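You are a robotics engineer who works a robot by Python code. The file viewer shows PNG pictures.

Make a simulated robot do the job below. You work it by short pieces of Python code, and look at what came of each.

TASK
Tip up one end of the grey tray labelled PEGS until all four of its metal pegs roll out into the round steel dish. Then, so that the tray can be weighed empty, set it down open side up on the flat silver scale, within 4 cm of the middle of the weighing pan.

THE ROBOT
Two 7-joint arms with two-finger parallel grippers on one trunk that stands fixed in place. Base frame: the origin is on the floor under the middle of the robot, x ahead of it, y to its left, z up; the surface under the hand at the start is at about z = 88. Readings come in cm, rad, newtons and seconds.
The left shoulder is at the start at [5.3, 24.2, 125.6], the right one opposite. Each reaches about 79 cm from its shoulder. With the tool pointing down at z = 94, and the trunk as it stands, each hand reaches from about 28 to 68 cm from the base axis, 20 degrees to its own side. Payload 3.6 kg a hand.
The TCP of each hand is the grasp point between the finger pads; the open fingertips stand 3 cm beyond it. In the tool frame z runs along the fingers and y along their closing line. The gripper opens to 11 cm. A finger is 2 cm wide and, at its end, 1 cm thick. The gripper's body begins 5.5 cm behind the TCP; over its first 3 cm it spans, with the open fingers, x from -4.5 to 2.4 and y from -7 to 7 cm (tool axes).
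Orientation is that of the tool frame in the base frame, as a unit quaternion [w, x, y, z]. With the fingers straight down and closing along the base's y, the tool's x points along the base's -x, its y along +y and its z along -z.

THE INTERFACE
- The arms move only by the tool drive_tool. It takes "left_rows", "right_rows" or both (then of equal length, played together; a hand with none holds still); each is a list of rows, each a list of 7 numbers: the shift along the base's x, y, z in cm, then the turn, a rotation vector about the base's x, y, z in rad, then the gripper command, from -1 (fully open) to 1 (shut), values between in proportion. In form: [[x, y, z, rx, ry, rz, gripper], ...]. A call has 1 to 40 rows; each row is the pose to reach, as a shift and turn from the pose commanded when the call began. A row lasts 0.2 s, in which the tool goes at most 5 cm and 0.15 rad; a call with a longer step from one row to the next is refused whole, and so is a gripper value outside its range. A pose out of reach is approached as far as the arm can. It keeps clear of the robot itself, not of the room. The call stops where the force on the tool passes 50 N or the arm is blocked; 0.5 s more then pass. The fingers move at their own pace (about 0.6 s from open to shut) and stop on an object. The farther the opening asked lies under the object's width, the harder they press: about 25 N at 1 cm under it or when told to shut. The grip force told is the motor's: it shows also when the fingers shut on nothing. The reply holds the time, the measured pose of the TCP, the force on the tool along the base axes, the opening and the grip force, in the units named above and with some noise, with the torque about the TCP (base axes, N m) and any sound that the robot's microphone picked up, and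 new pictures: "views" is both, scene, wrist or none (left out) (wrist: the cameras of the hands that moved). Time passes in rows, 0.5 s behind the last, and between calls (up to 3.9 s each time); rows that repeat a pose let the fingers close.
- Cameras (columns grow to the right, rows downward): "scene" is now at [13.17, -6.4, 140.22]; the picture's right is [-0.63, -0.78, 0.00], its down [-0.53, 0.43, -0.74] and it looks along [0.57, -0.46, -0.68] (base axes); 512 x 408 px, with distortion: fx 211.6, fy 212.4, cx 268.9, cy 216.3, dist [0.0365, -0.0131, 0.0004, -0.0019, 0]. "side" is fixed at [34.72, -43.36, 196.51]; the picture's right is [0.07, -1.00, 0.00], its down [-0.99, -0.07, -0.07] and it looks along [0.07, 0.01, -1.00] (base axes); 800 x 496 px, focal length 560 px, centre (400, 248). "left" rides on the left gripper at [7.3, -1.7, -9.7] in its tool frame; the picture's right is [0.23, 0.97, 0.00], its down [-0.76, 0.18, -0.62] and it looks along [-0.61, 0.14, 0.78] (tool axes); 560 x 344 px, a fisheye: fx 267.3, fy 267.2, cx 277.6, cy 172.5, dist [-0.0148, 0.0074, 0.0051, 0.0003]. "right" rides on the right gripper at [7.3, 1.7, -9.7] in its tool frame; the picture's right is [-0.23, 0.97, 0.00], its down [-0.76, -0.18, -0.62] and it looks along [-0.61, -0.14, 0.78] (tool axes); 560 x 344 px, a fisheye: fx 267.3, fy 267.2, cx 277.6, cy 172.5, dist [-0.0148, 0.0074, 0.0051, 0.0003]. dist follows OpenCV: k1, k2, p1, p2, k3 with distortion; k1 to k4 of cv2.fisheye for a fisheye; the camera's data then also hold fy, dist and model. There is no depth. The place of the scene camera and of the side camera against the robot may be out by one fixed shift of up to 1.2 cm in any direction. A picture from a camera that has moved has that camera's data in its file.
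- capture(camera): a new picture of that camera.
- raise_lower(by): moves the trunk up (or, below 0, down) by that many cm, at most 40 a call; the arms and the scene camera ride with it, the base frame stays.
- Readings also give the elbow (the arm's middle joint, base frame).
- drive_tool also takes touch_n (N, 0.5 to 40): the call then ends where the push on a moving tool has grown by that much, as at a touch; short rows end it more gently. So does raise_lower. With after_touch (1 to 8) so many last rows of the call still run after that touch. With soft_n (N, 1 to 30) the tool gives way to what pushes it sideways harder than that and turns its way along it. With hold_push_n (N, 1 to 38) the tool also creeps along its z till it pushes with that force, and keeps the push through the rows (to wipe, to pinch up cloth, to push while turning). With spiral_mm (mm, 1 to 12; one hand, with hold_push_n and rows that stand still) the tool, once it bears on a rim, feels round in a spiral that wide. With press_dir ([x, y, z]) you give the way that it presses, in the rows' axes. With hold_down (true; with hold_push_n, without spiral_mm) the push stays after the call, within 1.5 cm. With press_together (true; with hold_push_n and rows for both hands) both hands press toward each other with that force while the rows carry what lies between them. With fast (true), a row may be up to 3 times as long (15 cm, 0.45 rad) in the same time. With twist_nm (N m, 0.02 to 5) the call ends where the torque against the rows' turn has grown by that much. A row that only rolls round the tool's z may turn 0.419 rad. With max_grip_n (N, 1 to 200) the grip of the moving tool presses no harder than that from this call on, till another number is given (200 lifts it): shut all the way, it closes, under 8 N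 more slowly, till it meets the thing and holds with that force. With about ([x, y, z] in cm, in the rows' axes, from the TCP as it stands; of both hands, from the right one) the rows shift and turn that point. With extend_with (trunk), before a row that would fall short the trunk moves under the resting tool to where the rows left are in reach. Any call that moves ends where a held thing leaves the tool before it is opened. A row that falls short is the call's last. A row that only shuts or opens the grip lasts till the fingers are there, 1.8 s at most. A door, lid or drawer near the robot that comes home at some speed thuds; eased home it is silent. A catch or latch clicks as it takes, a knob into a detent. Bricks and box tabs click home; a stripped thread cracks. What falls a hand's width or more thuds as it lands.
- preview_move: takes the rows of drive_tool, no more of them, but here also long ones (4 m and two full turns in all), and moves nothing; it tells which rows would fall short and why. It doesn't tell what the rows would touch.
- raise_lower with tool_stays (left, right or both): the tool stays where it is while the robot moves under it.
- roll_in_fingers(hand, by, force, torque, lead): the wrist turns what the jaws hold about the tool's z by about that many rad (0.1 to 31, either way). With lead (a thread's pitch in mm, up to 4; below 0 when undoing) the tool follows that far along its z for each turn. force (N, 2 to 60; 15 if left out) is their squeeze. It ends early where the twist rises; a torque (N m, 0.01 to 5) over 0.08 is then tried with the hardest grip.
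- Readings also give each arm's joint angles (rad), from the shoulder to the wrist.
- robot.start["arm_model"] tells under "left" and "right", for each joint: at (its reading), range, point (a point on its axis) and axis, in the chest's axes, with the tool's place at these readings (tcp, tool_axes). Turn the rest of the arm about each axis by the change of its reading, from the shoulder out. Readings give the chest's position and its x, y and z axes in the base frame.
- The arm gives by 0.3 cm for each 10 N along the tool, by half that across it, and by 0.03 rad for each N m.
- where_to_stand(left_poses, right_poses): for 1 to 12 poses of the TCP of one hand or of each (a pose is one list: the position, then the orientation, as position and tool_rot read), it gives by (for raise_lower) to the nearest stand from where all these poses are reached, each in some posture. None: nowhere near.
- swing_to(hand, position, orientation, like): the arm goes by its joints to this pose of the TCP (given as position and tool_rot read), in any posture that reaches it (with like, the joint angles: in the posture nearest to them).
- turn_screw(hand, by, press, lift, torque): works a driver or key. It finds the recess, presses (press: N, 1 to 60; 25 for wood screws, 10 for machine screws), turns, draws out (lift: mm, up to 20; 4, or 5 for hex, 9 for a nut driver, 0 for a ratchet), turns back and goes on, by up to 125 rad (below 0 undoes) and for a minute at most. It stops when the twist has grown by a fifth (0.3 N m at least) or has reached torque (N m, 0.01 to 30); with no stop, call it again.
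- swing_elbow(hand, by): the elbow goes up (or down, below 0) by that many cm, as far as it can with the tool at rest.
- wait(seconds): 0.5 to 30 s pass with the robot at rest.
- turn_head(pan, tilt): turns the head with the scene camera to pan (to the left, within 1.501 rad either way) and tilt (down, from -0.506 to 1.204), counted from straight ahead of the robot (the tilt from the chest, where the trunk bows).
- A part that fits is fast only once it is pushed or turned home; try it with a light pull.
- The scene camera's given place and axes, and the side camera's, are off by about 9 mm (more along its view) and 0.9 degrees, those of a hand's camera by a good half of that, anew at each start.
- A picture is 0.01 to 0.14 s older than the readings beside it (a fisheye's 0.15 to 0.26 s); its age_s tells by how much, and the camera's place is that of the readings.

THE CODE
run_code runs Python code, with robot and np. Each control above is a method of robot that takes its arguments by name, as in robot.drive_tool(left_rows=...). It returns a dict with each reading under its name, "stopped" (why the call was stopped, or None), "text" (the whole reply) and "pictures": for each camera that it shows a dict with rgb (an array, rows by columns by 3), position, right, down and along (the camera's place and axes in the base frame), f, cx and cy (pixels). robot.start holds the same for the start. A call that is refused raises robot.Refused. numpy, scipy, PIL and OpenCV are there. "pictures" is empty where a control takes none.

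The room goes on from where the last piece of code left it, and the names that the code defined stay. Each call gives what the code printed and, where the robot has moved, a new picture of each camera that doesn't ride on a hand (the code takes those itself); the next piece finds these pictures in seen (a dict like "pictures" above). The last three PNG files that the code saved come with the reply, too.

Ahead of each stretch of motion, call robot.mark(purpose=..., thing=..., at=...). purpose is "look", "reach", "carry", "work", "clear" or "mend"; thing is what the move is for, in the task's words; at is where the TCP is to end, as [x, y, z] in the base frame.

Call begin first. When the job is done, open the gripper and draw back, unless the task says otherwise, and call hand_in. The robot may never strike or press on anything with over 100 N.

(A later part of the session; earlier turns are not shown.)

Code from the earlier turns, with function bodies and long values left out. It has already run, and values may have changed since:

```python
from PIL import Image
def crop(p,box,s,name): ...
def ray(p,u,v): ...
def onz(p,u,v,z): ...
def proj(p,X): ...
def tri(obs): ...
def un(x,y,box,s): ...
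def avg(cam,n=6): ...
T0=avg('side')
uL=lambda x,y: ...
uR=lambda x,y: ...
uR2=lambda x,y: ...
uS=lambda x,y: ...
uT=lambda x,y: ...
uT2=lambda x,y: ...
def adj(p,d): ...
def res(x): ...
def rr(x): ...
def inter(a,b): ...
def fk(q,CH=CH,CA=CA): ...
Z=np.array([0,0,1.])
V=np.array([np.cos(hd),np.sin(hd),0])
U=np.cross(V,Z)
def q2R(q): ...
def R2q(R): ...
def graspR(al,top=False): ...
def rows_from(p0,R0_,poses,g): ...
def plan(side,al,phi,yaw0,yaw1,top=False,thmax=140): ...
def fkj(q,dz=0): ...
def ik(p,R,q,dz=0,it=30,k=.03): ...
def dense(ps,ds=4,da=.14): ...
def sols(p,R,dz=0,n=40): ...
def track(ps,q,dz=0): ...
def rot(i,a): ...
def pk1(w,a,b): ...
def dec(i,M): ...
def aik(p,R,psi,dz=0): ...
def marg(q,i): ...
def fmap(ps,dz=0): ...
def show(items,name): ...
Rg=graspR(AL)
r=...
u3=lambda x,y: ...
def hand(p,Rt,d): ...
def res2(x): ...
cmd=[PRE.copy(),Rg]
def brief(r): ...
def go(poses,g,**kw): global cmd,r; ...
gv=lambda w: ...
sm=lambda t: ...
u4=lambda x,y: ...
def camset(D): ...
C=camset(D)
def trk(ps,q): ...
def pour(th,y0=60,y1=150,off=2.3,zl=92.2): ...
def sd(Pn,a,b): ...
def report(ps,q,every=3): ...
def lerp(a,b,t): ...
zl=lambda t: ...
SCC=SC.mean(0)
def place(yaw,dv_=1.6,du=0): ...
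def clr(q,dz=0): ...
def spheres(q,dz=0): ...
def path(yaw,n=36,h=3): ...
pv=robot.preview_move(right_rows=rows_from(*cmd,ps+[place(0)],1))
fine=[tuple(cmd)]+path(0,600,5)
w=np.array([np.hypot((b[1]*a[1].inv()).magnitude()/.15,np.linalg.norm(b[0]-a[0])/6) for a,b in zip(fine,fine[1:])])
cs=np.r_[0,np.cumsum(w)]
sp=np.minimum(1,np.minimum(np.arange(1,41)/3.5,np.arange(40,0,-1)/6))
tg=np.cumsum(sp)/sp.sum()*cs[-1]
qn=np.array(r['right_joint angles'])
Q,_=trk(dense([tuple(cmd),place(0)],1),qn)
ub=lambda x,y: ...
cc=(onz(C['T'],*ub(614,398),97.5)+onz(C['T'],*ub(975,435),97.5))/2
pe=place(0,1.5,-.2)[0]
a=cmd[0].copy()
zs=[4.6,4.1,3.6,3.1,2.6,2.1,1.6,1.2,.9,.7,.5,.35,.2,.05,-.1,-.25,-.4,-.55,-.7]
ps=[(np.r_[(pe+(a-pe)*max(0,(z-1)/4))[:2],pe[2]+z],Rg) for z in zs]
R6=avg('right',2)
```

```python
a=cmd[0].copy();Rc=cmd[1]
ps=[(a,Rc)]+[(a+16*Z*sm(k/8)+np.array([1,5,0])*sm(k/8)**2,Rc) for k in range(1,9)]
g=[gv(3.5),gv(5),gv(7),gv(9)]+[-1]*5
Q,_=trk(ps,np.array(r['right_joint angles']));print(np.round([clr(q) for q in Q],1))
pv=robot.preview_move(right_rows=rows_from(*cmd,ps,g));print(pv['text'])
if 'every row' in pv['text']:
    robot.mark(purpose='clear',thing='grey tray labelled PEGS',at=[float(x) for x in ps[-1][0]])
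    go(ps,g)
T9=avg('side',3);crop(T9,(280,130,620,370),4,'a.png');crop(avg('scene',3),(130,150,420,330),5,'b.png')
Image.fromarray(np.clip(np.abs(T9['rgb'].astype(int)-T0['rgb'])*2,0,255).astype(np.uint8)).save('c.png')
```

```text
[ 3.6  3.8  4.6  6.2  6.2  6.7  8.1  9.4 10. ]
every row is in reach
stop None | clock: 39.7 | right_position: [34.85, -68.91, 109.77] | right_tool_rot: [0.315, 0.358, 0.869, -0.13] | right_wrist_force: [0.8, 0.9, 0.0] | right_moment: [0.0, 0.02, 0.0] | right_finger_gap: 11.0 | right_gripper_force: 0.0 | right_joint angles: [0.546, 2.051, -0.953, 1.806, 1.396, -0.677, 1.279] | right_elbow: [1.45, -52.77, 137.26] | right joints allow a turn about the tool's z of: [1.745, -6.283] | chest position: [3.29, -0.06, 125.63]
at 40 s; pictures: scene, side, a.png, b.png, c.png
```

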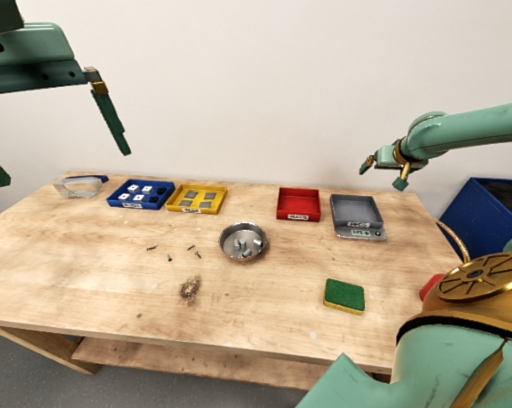

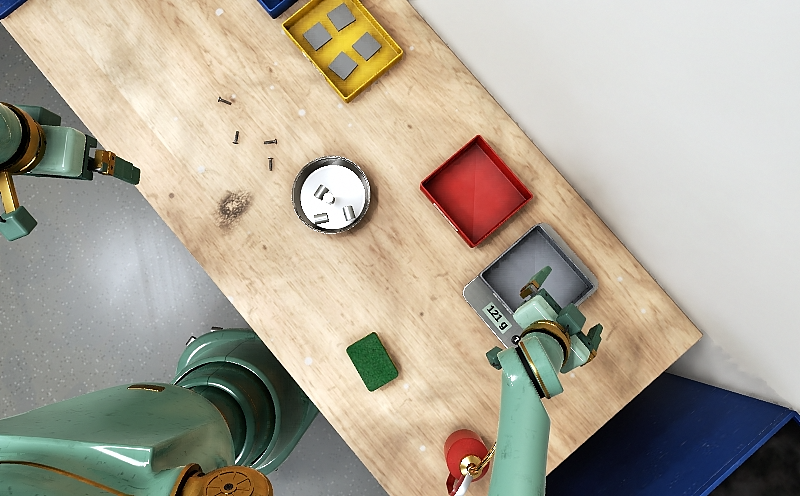

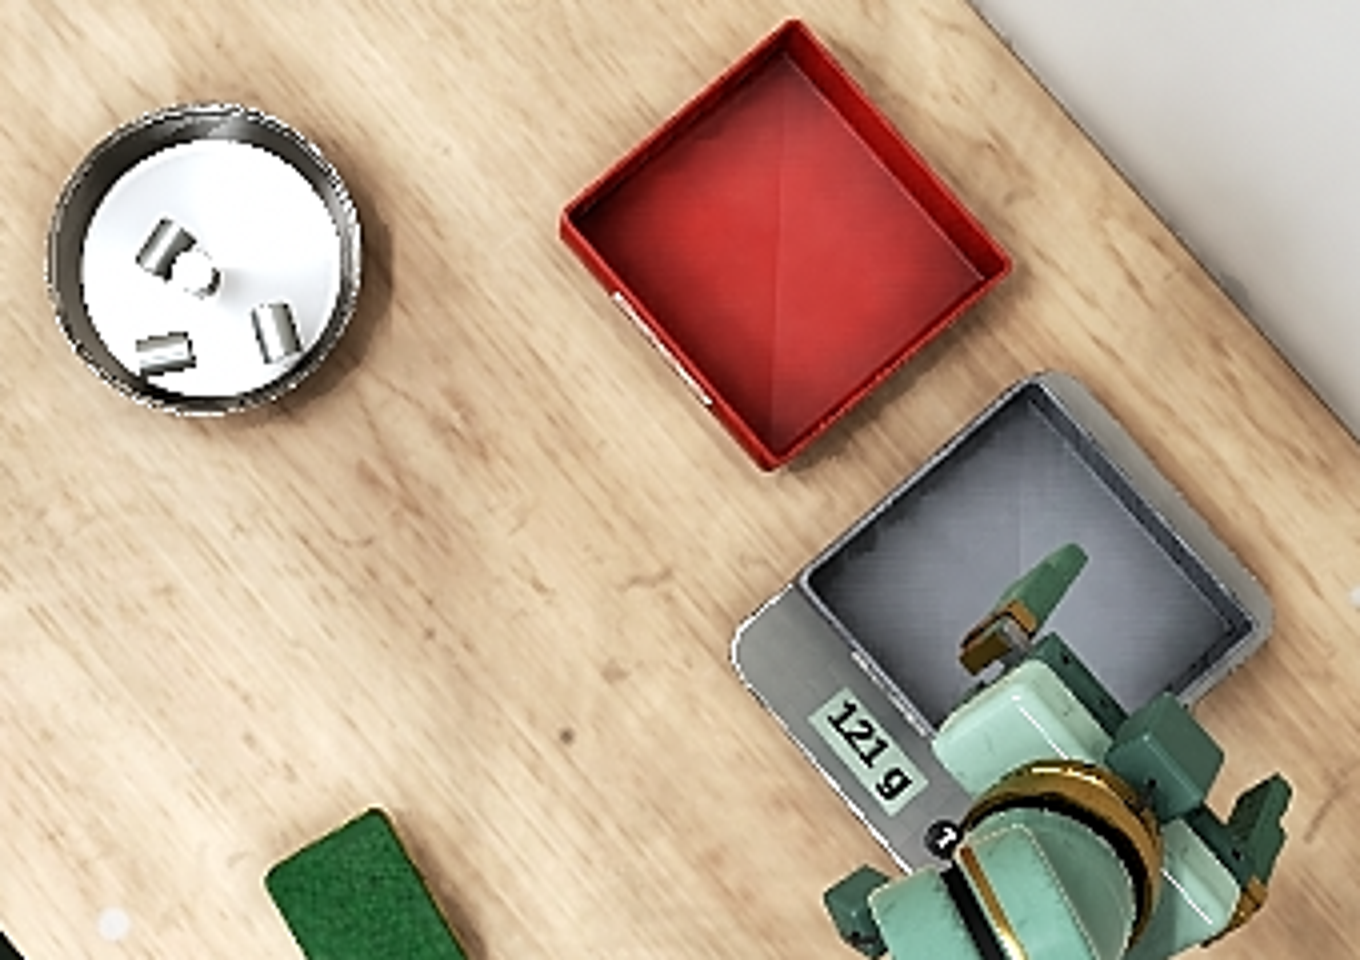

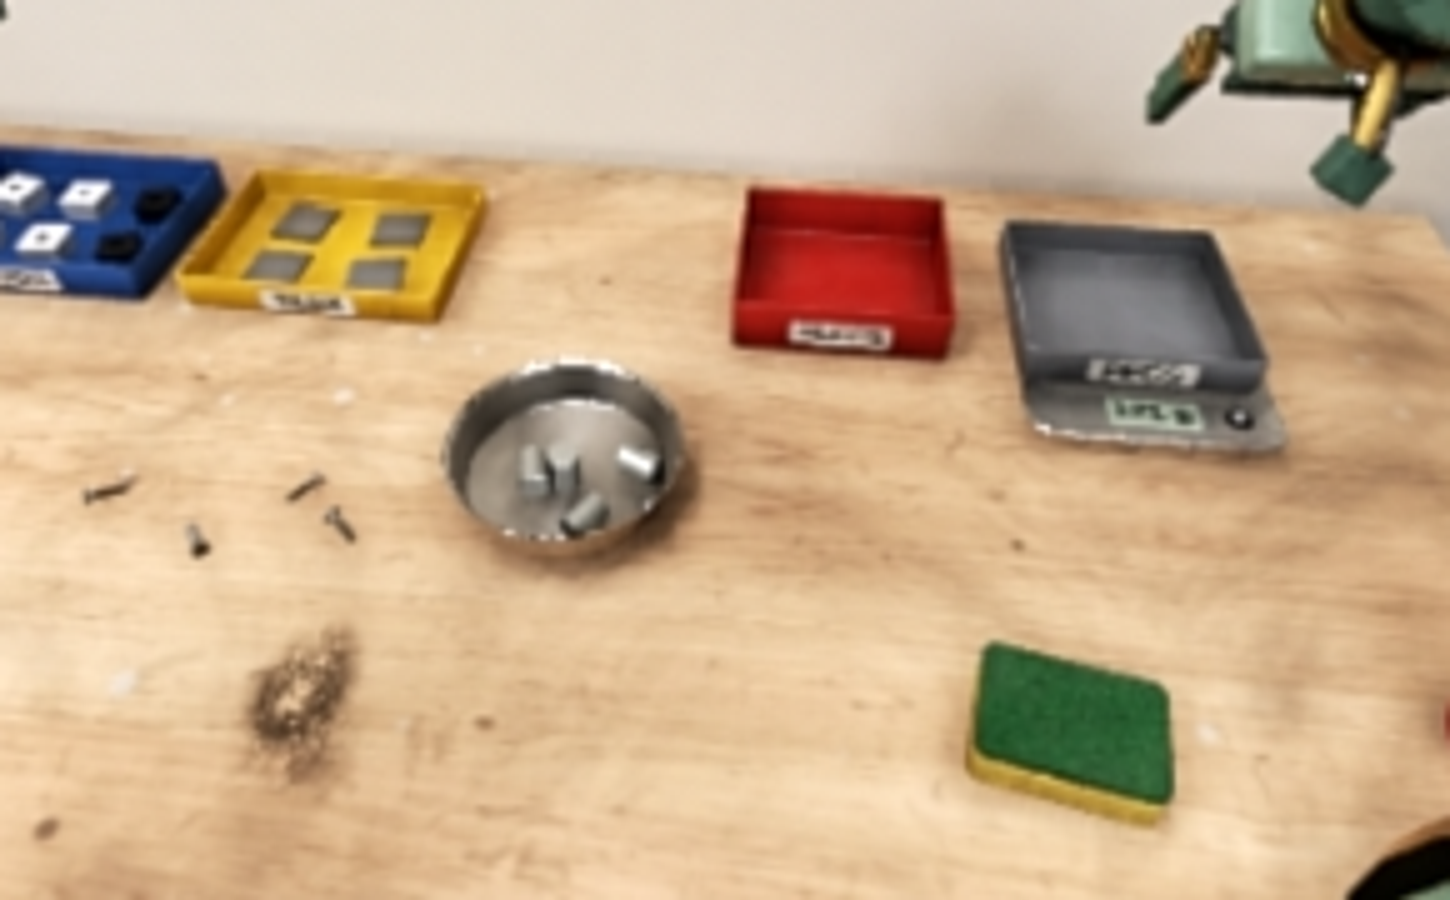

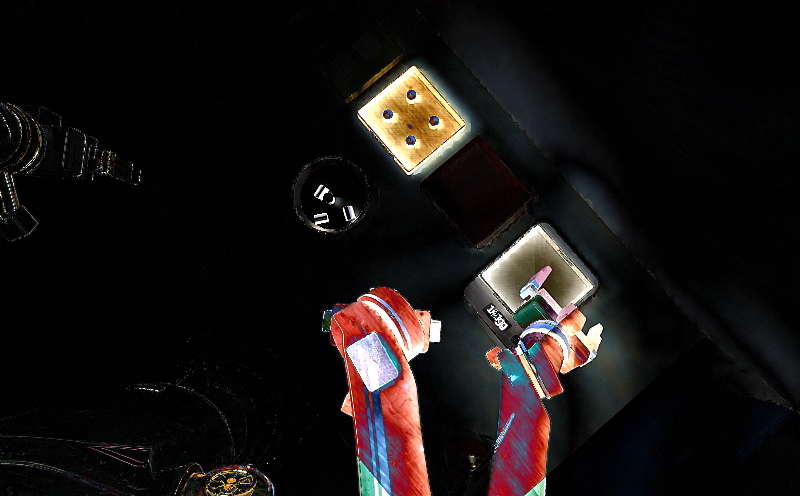

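```python
cc=(onz(C['T'],*uT2(798,578),92.55)+onz(C['T'],*uT2(1259,627),92.55))/2;print(np.linalg.norm((cc-SCC)[:2]))
```

```text
1.5507772803105138
at 40 s; pictures: none, as the robot has not moved
```

Request:
hand_in()

```text
Handed in.
```

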